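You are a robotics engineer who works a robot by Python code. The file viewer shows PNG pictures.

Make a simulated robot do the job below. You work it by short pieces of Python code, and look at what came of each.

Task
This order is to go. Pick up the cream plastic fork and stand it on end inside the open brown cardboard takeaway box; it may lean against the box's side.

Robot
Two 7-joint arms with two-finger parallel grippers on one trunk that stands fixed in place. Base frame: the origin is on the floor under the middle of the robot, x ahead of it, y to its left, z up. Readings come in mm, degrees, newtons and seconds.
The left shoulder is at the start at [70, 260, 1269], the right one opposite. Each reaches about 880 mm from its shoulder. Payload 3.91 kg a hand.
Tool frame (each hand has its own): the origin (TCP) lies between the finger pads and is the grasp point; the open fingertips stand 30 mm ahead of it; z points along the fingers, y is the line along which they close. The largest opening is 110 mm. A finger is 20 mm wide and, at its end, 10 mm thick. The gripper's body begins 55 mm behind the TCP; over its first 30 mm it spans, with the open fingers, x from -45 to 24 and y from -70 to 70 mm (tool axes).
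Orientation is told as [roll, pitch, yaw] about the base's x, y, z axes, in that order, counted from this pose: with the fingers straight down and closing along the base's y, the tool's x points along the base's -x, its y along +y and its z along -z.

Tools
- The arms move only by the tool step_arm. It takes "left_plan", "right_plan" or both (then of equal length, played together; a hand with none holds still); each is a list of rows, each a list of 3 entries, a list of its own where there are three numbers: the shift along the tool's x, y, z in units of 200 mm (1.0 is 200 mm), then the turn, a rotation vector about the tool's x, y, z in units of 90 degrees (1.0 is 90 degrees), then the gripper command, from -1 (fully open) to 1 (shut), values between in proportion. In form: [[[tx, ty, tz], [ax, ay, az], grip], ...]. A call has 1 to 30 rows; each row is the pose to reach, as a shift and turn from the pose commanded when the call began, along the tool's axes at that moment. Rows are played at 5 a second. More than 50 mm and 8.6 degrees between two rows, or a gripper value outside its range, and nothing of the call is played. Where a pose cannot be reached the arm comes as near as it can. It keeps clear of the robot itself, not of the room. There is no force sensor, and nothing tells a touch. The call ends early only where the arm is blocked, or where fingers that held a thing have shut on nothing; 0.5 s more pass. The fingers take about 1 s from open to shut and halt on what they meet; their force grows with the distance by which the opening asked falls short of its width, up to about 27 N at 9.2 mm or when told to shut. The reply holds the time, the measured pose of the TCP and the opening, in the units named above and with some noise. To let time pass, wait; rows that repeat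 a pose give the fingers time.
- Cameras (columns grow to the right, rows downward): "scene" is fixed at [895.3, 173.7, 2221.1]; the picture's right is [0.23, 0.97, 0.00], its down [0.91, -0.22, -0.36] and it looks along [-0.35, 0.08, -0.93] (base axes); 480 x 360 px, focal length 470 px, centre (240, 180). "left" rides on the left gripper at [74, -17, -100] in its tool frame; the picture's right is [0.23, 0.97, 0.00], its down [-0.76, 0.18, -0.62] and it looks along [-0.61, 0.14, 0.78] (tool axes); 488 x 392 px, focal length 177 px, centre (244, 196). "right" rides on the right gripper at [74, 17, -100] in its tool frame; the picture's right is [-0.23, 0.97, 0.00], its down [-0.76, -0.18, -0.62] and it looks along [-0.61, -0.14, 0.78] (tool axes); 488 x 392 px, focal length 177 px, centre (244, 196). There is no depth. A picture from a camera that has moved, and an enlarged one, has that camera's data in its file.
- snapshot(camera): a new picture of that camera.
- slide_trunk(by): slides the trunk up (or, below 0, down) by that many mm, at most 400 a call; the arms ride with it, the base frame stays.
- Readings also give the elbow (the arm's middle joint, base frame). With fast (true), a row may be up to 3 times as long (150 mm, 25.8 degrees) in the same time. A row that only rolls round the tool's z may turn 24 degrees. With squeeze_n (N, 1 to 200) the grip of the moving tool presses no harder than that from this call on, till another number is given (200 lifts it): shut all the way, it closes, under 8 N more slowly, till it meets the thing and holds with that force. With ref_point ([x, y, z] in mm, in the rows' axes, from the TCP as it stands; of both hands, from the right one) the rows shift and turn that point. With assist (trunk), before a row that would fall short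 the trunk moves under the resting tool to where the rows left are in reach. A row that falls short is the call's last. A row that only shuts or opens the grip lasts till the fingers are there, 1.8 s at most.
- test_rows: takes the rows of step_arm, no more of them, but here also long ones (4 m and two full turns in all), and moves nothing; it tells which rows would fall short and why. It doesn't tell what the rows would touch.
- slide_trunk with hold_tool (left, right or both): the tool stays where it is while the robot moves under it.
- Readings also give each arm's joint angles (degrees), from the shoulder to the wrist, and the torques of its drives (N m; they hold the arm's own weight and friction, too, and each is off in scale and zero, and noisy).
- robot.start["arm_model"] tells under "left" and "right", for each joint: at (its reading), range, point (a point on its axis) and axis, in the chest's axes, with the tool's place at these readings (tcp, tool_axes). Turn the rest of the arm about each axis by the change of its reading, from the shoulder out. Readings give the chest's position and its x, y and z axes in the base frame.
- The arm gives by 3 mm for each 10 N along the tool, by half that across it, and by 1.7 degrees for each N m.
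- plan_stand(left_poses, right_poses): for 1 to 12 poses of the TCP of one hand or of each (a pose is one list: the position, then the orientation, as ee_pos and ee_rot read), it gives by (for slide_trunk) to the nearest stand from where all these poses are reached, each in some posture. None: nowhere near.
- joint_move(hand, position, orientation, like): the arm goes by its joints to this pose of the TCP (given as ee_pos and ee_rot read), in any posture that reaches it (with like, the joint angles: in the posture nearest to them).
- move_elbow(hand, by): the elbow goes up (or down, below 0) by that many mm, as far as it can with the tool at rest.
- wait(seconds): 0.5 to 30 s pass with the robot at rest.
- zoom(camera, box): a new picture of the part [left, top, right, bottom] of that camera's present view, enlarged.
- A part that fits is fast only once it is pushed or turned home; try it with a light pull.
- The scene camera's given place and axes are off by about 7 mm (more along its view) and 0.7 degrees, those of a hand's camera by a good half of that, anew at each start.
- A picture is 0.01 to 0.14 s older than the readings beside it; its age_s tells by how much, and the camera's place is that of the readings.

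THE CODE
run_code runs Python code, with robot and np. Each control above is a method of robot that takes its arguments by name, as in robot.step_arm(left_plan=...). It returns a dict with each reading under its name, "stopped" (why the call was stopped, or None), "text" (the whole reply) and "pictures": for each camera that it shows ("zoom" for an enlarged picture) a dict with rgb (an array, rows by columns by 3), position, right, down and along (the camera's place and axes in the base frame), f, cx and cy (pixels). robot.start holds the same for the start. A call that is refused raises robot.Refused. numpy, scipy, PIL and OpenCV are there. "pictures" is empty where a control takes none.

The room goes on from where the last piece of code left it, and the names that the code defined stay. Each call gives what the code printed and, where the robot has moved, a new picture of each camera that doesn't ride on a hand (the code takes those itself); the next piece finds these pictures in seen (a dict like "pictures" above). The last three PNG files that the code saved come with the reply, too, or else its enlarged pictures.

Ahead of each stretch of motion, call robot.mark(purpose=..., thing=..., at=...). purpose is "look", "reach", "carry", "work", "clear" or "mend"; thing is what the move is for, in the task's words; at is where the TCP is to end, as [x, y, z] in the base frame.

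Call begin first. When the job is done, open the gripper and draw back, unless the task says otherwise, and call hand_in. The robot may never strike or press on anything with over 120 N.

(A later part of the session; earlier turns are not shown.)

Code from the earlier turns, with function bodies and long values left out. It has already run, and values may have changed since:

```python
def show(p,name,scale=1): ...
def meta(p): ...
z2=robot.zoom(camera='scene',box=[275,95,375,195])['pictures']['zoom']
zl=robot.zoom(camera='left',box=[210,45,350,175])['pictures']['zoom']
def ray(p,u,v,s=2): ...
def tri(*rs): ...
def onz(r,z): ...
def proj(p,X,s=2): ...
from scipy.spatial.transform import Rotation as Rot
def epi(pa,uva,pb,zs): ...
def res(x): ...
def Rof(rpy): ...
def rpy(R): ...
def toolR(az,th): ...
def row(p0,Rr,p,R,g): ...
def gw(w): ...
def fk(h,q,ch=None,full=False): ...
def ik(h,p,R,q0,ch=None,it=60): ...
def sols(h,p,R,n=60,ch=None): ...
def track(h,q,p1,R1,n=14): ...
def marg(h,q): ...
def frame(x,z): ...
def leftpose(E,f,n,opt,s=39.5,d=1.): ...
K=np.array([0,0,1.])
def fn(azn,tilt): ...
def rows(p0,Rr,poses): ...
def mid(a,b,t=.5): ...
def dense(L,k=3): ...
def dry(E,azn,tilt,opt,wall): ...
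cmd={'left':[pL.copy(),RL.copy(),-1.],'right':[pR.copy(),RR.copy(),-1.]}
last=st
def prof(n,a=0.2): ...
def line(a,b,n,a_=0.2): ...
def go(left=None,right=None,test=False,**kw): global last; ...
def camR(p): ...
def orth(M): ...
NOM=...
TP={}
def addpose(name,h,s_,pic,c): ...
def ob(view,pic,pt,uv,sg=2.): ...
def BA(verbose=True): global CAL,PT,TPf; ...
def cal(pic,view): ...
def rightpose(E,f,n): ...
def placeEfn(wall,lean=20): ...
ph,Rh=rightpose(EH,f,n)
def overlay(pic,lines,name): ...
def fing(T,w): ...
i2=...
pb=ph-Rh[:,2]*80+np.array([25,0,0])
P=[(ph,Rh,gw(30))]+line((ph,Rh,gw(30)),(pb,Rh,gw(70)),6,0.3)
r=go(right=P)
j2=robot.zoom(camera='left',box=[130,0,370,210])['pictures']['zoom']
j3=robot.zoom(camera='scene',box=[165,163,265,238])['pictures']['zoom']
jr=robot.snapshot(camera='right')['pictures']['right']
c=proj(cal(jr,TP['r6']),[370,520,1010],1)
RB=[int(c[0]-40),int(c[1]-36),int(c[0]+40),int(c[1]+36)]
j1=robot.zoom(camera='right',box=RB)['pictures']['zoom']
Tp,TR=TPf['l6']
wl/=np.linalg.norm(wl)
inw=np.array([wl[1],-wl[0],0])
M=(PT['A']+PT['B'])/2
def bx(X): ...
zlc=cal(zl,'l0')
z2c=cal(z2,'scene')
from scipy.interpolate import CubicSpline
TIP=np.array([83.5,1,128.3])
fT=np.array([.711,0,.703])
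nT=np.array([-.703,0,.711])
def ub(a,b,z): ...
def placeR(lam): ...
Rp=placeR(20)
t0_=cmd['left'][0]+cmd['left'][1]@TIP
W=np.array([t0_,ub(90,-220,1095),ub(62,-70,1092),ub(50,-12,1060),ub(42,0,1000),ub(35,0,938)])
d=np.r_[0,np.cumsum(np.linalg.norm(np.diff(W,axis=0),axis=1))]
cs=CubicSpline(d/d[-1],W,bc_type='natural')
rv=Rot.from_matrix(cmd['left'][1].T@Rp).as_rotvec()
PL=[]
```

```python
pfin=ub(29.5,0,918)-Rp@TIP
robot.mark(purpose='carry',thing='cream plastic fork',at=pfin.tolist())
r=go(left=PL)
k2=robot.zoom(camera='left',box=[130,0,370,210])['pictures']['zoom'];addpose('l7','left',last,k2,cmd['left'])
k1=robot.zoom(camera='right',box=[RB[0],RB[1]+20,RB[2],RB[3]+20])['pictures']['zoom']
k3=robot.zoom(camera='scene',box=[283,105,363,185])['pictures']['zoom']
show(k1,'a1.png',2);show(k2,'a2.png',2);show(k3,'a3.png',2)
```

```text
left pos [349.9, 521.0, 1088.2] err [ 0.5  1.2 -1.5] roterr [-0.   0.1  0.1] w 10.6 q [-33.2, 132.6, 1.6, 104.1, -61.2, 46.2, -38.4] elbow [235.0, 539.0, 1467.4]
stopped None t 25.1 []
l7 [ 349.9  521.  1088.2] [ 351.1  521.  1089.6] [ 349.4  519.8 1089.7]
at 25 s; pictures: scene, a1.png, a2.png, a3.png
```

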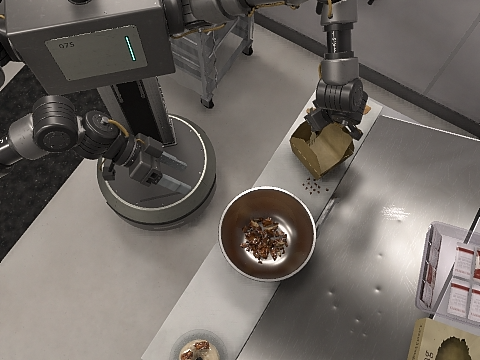

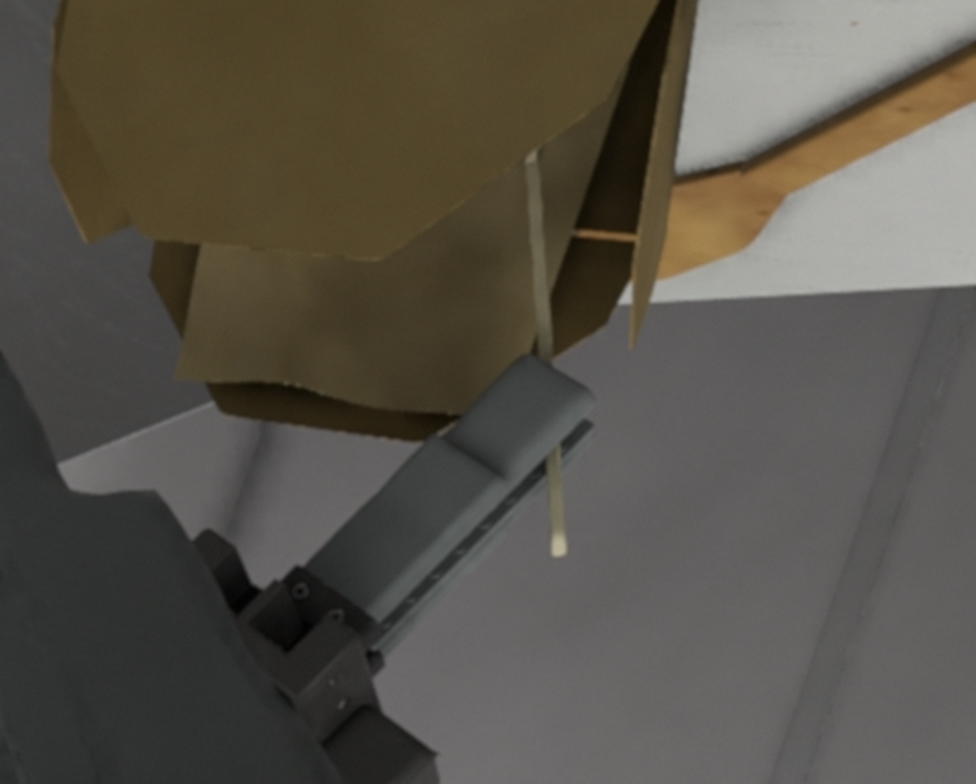

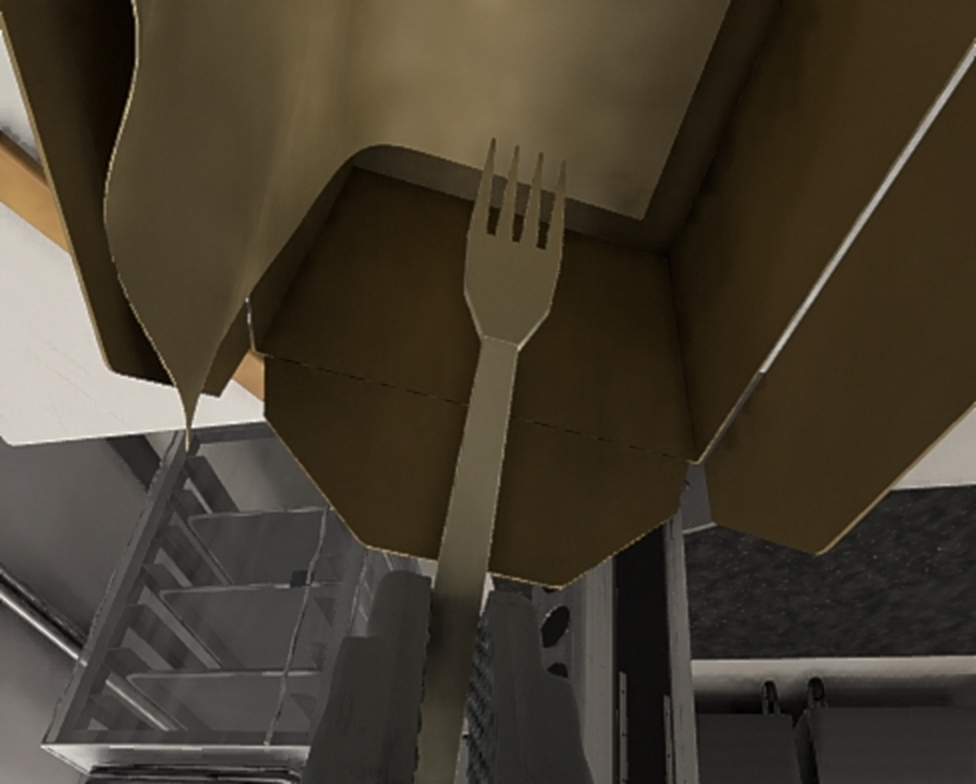

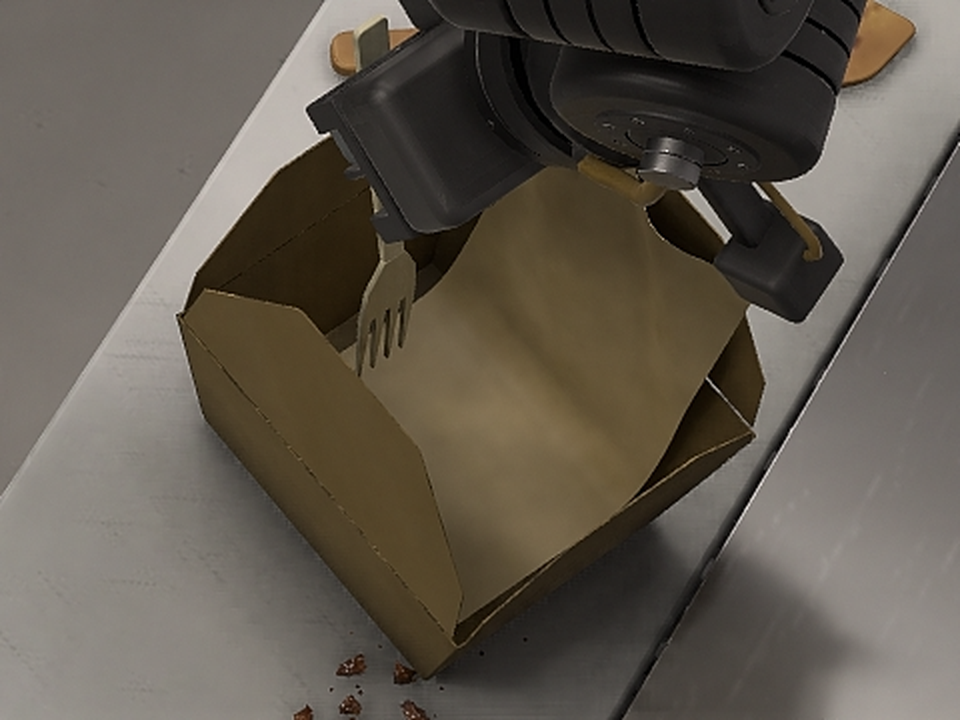

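```python
for n_,uv in dict(A=(696,462),B=(254,350),AB2=(367,547),AB1=(558,587),AD1=(821,553),fB=(354,167),p1=(188,450),pa=(641,219),fA=(668,254),tip7=(492,138),neck7=(501,342)).items(): ob('l7',k2,n_,uv)
ob('scene',z2,'AB1',(303,209));ob('l0',zl,'pa',(289,230));ob('l0',zl,'fA',(248,210),3)
ob('scene',k3,'tip7',(404,357),4);ob('scene',k3,'neck7',(393,256),3)
BA(False)
for n_ in('A','B','AB1','AB2','fA','fB','pa','tip7','neck7','s3'): print(n_,bx(PT[n_]))
Tp,TR=TPf['l7']
for nm,c in dict(tip=TIP,neck=(47.8,.3,74.6),end=(-27,.5,.7),c1=(-10,0,30),c2=(10,0,30)).items():
    X=Tp+TR@np.array(c);print(nm,bx(X),proj(cal(k1,'r6'),X))
print(proj(cal(k1,'r6'),PT['AB2']),proj(cal(k1,'r6'),PT['AB1']))
for z in(916,918,920): print(z,'paper edge',bx(onz(ray(cal(k2,'l7'),450,160),z)),bx(onz(ray(cal(zl,'l0'),470,194),z)))
```

```text
A [ -0.2 -61.5 988.7]
B [ -0.1  60.7 987.9]
AB1 [  -6.7  -24.8 1037.6]
AB2 [  -5.8   23.3 1038.6]
fA [ 12.7 -49.7 915.2]
fB [ 13.1  48.  918.3]
pa [ 20.2 -37.4 916.6]
tip7 [ 36.7  10.7 936.8]
neck7 [  27.5    1.4 1001.9]
s3 [ 87.6 134.8 918.4]
tip [ 36.    0.6 937.1] [582.3 -70.2]
neck [  26.8    1.3 1000.9] [541.1 160.2]
end [  -9.1    1.1 1099.8] [570.4 542.3]
c1 [  -6.3    1.6 1066. ] [602.5 414.1]
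c2 [  11.7    1.6 1057.4] [533.5 372. ]
[634.6 348.4] [644.2 258.8]
916 paper edge [ 20.4  21.1 916. ] [ 20.9  20.1 916. ]
918 paper edge [ 21.2  21.  918. ] [ 20.7  19.9 918. ]
920 paper edge [ 22.1  20.9 920. ] [ 20.5  19.6 920. ]
at 25 s; pictures: none, as the robot has not moved
```

```python
pfin=cmd['left'][0]+inw*-7+wl*-0.8+K*-19.8
robot.mark(purpose='carry',thing='cream plastic fork',at=pfin.tolist())
r=go(left=line(cmd['left'],(pfin,Rp,1.),5,0.35))
m2=robot.zoom(camera='left',box=[130,0,370,210])['pictures']['zoom'];addpose('l8','left',last,m2,cmd['left'])
m1=robot.zoom(camera='right',box=[RB[0],RB[1]+20,RB[2],RB[3]+20])['pictures']['zoom']
m3=robot.zoom(camera='scene',box=[283,105,363,185])['pictures']['zoom']
show(m1,'a1.png',2);show(m2,'a2.png',2);show(m3,'a3.png',2)
print(bx(TP['l8'][1]+TP['l8'][2]@TIP))
```

```text
left pos [344.7, 516.6, 1069.3] err [ 1.5  0.2 -0.6] roterr [-0.   0.1  0.1] w 10.6 q [-34.4, 130.8, 2.1, 106.2, -59.8, 43.1, -36.3] elbow [237.6, 543.4, 1451.3]
stopped None t 26.4 []
l8 [ 344.7  516.6 1069.3] [ 344.6  515.4 1070.8] [ 343.2  516.4 1069.9]
[ 28.6  -1.4 918.3]
at 26 s; pictures: scene, a1.png, a2.png, a3.png
```

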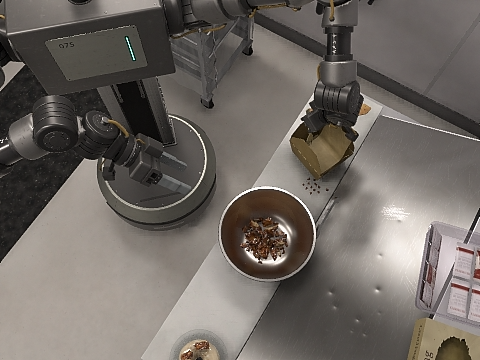

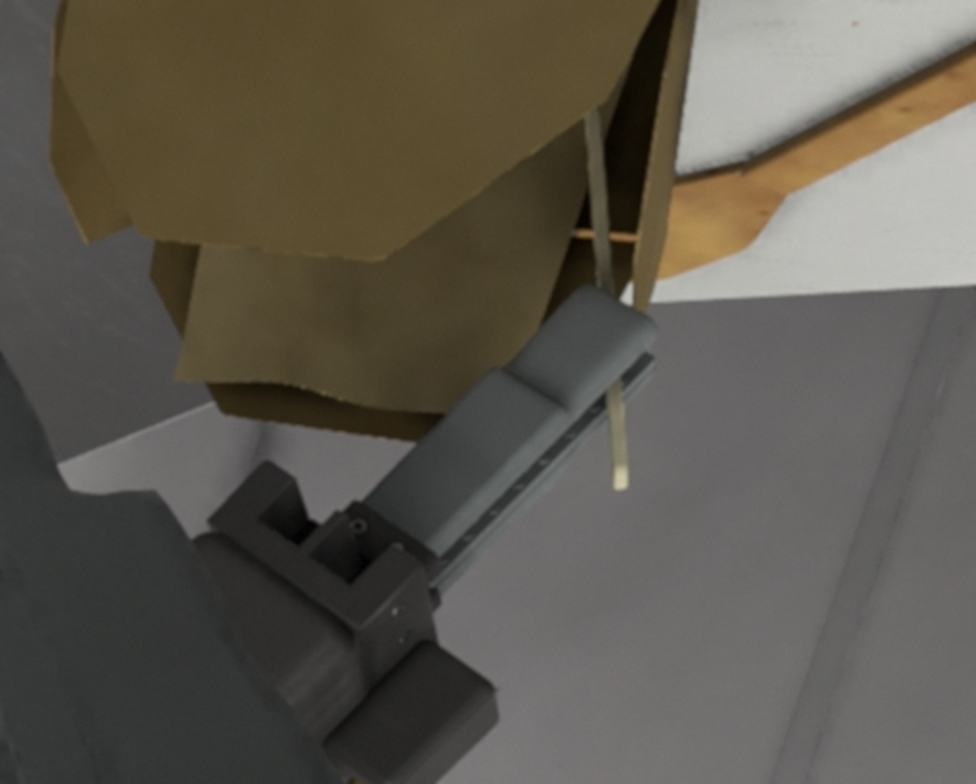

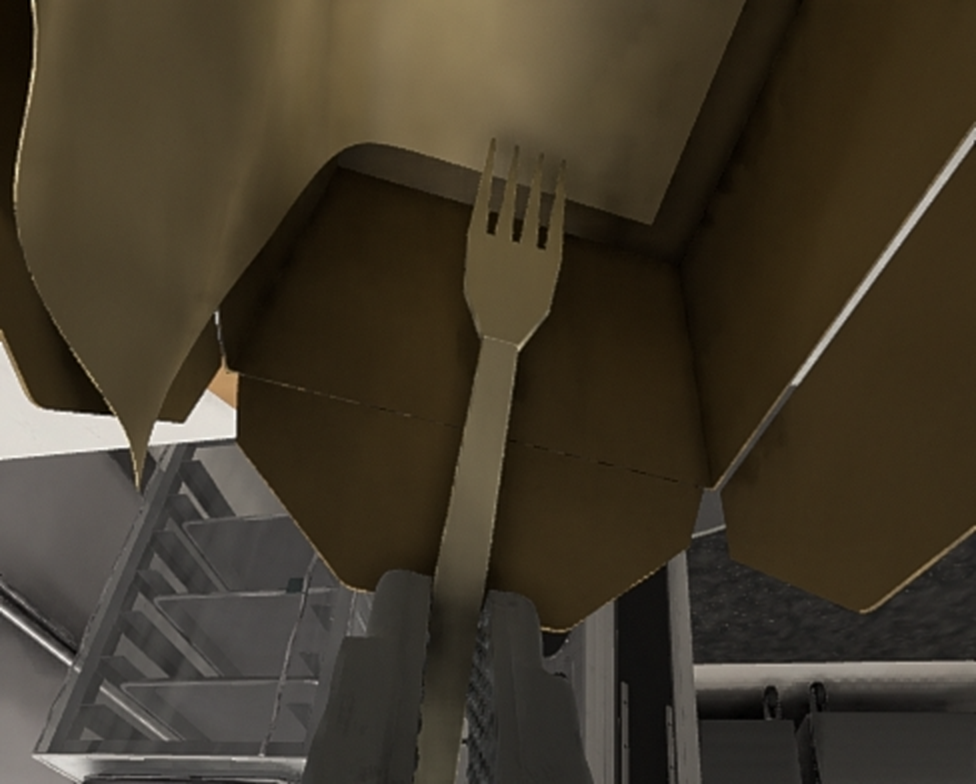

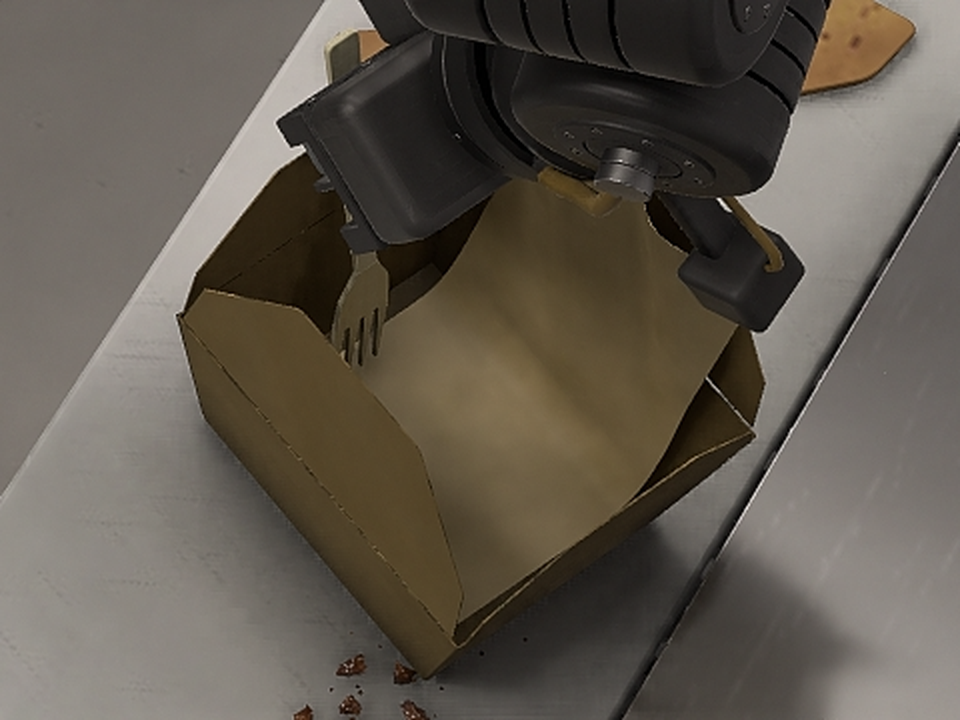

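```python
robot.mark(purpose='clear',thing='cream plastic fork',at=pfin.tolist())
r=go(left=[(pfin,Rp,gw(28))])
n2=robot.zoom(camera='left',box=[130,0,370,210])['pictures']['zoom']
n1=robot.zoom(camera='right',box=[RB[0],RB[1]+20,RB[2],RB[3]+20])['pictures']['zoom']
n3=robot.zoom(camera='scene',box=[283,105,363,185])['pictures']['zoom']
show(n1,'a1.png',2);show(n2,'a2.png',2);show(n3,'a3.png',2)
```

```text
left pos [344.8, 516.8, 1069.1] err [ 1.6  0.4 -0.8] roterr [-0.   0.1  0.1] w 28.5 q [-34.5, 130.8, 2.1, 106.1, -59.7, 43.2, -36.3] elbow [237.6, 543.4, 1451.3]
stopped None t 27.4 []
at 27 s; pictures: scene, a1.png, a2.png, a3.png
```

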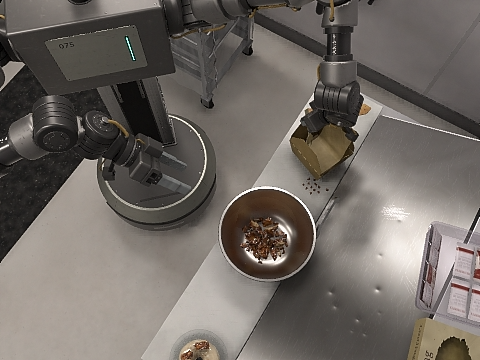

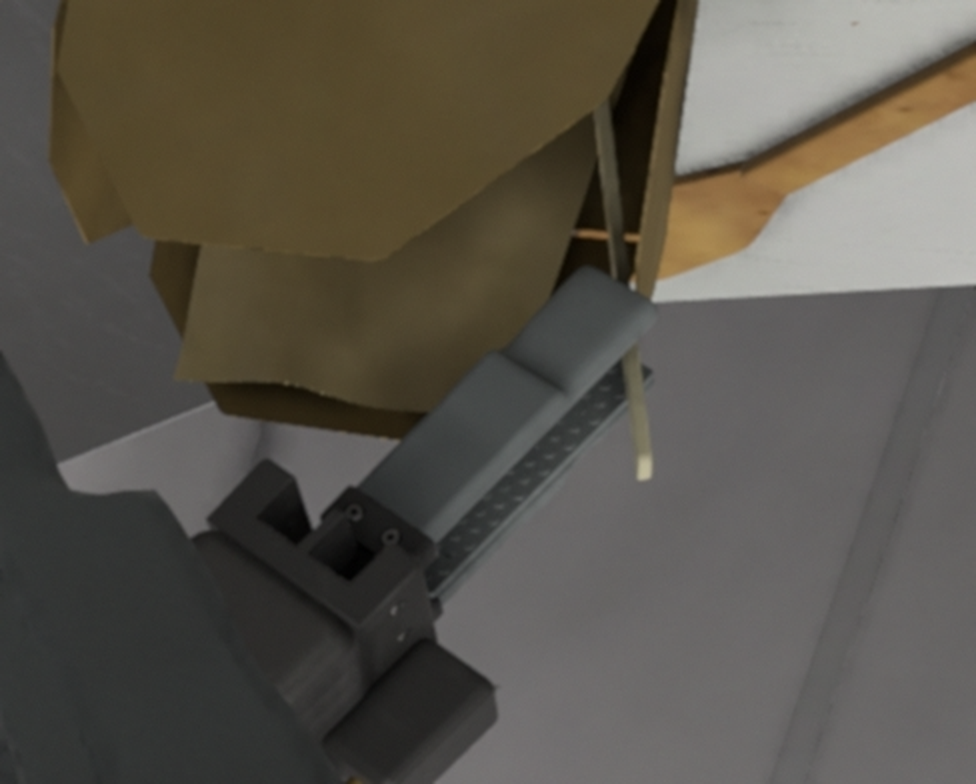

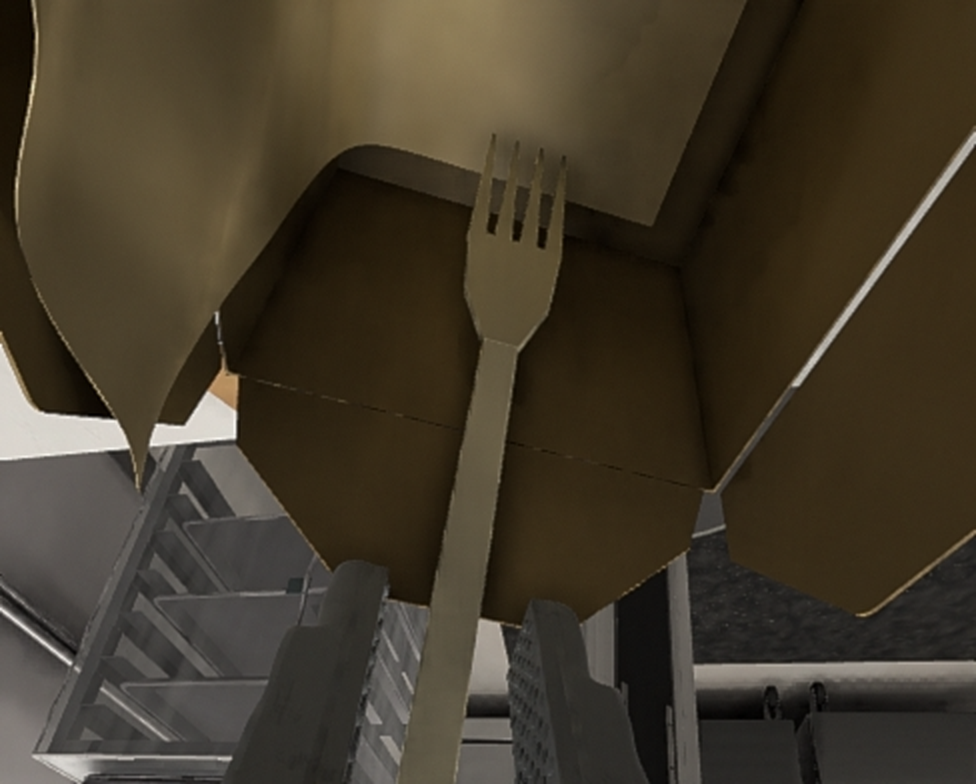

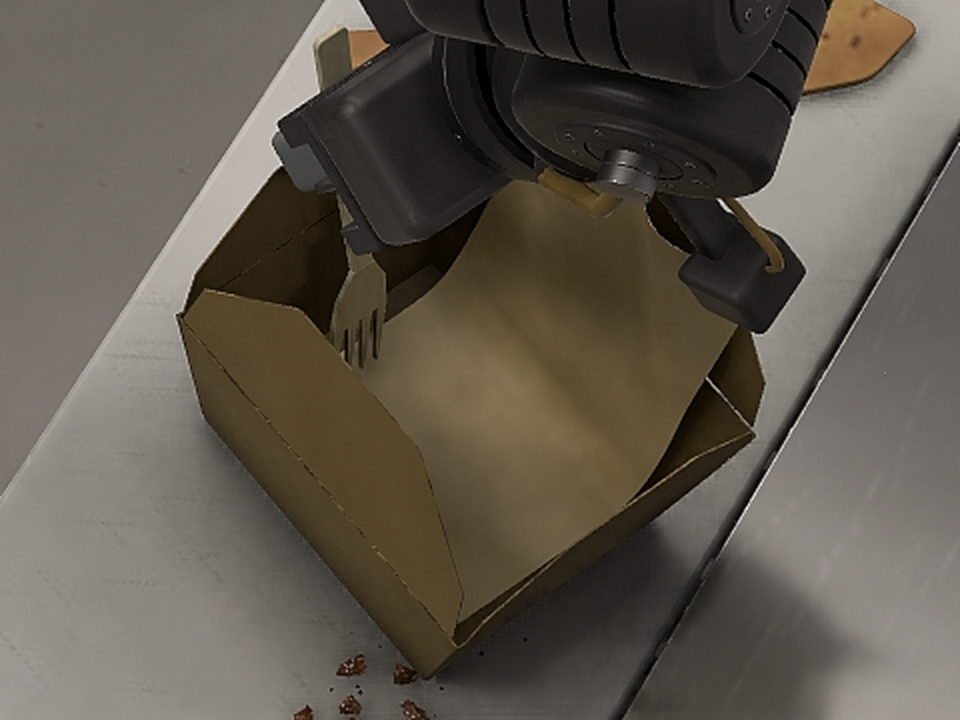

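```python
D_=150
P=[(pfin-Rp[:,2]*D_*s,Rp,gw(28+82*np.clip((D_*s-55)/(D_-55),0,1))) for s in prof(10,0.3)]
if go(left=P,test=True):
    robot.mark(purpose='clear',thing='cream plastic fork',at=P[-1][0].tolist())
    r=go(left=P)
    o2=robot.zoom(camera='left',box=[170,70,330,210])['pictures']['zoom'];addpose('l9','left',last,o2,cmd['left'])
    o1=robot.zoom(camera='right',box=[RB[0],RB[1]+20,RB[2],RB[3]+20])['pictures']['zoom']
    o3=robot.zoom(camera='scene',box=[283,105,363,185])['pictures']['zoom']
    show(o1,'a1.png',2);show(o2,'a2.png',2);show(o3,'a3.png',2)
```

```text
left max step 21.42857142857161 0.0
every row is in reach
left pos [402.6, 541.2, 1205.1] err [ 0.3 -0.3 -0.4] roterr [ 0.  -0.   0.2] w 110.1 q [-34.4, 146.6, -1.9, 83.2, -76.3, 66.7, -62.5] elbow [276.1, 467.5, 1509.9]
stopped None t 29.9 []
l9 [ 402.6  541.2 1205.1] [ 402.3  538.8 1205.6] [ 402.3  541.5 1205.5]
at 30 s; pictures: scene, a1.png, a2.png, a3.png
```

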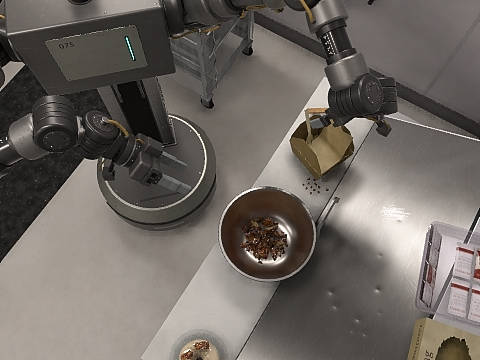

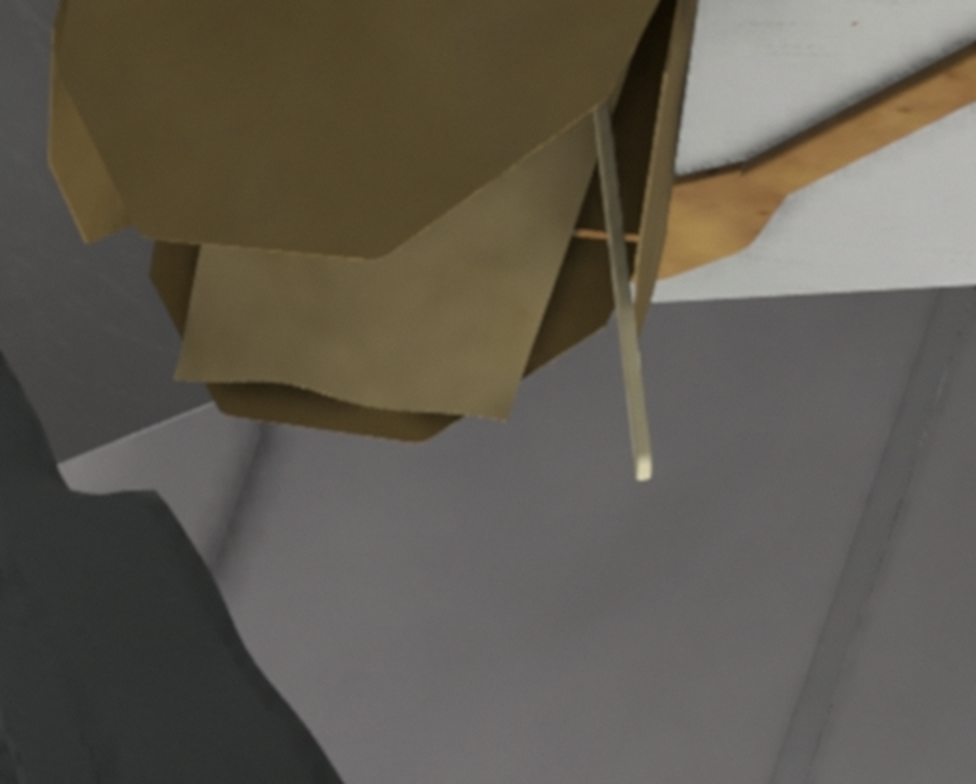

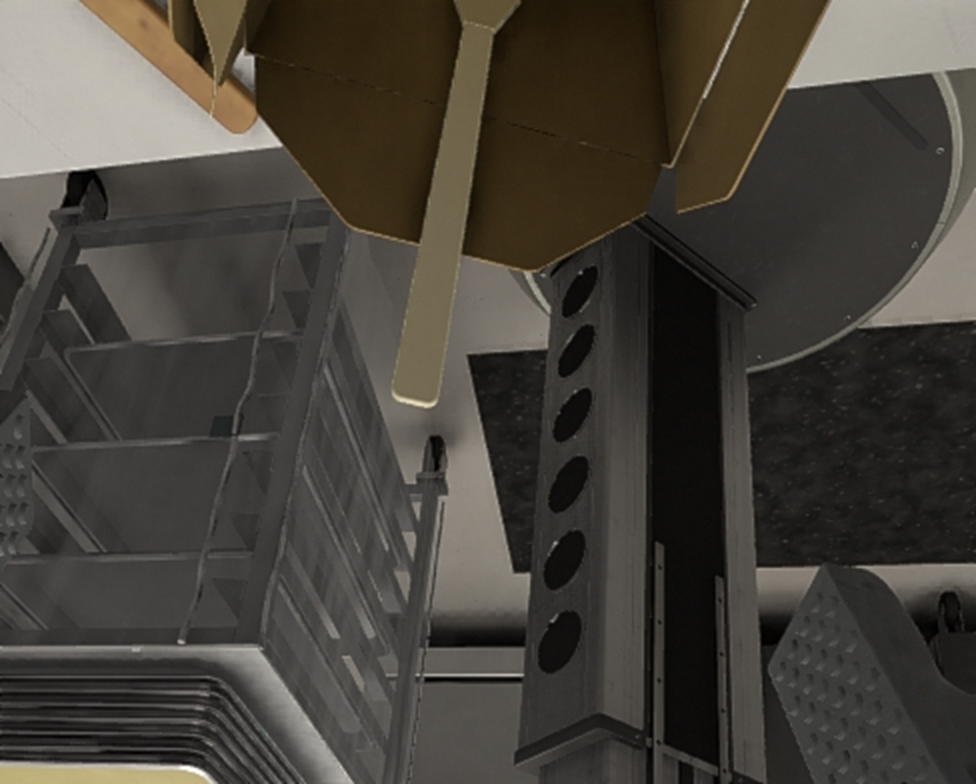

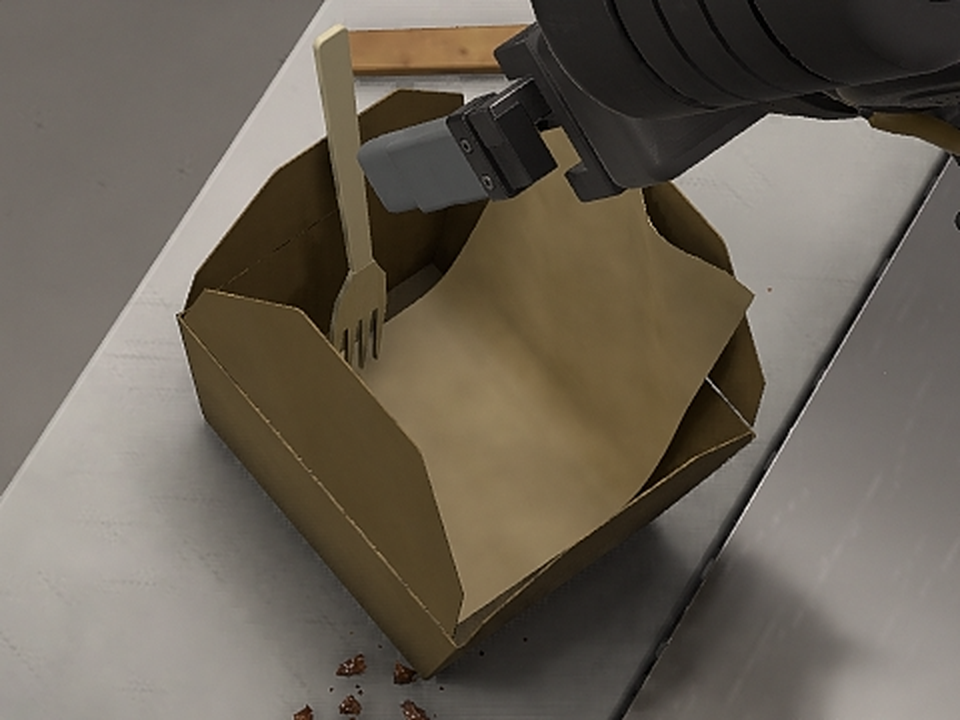

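```python
top,e=tri(ray(cal(o3,'scene'),331,31),ray(cal(o1,'r6'),644,467),ray(cal(o2,TP['l9']),414,403))
foot=onz(ray(cal(n2,TP['l8']),528,145),916.5)
v=top-foot;print(bx(top),e,bx(foot),'length',np.linalg.norm(v),'lean',np.degrees(np.arccos(v[2]/np.linalg.norm(v))))
print('fingertip distance',min(np.linalg.norm(cmd['left'][0]+Rp@np.array([0,y,30])-top) for y in(-55,55)))
```

```text
[ -19.9    0.3 1079.3] [0.8800444108319866, 1.2622971059876311, 0.4161781203761359] [ 29.3  -0.5 916.5] length 170.03446138409564 lean 16.829234290283065
fingertip distance 137.94559544152682
at 30 s; pictures: none, as the robot has not moved
```

Request:
hand_in()

```text
Handed in.
```

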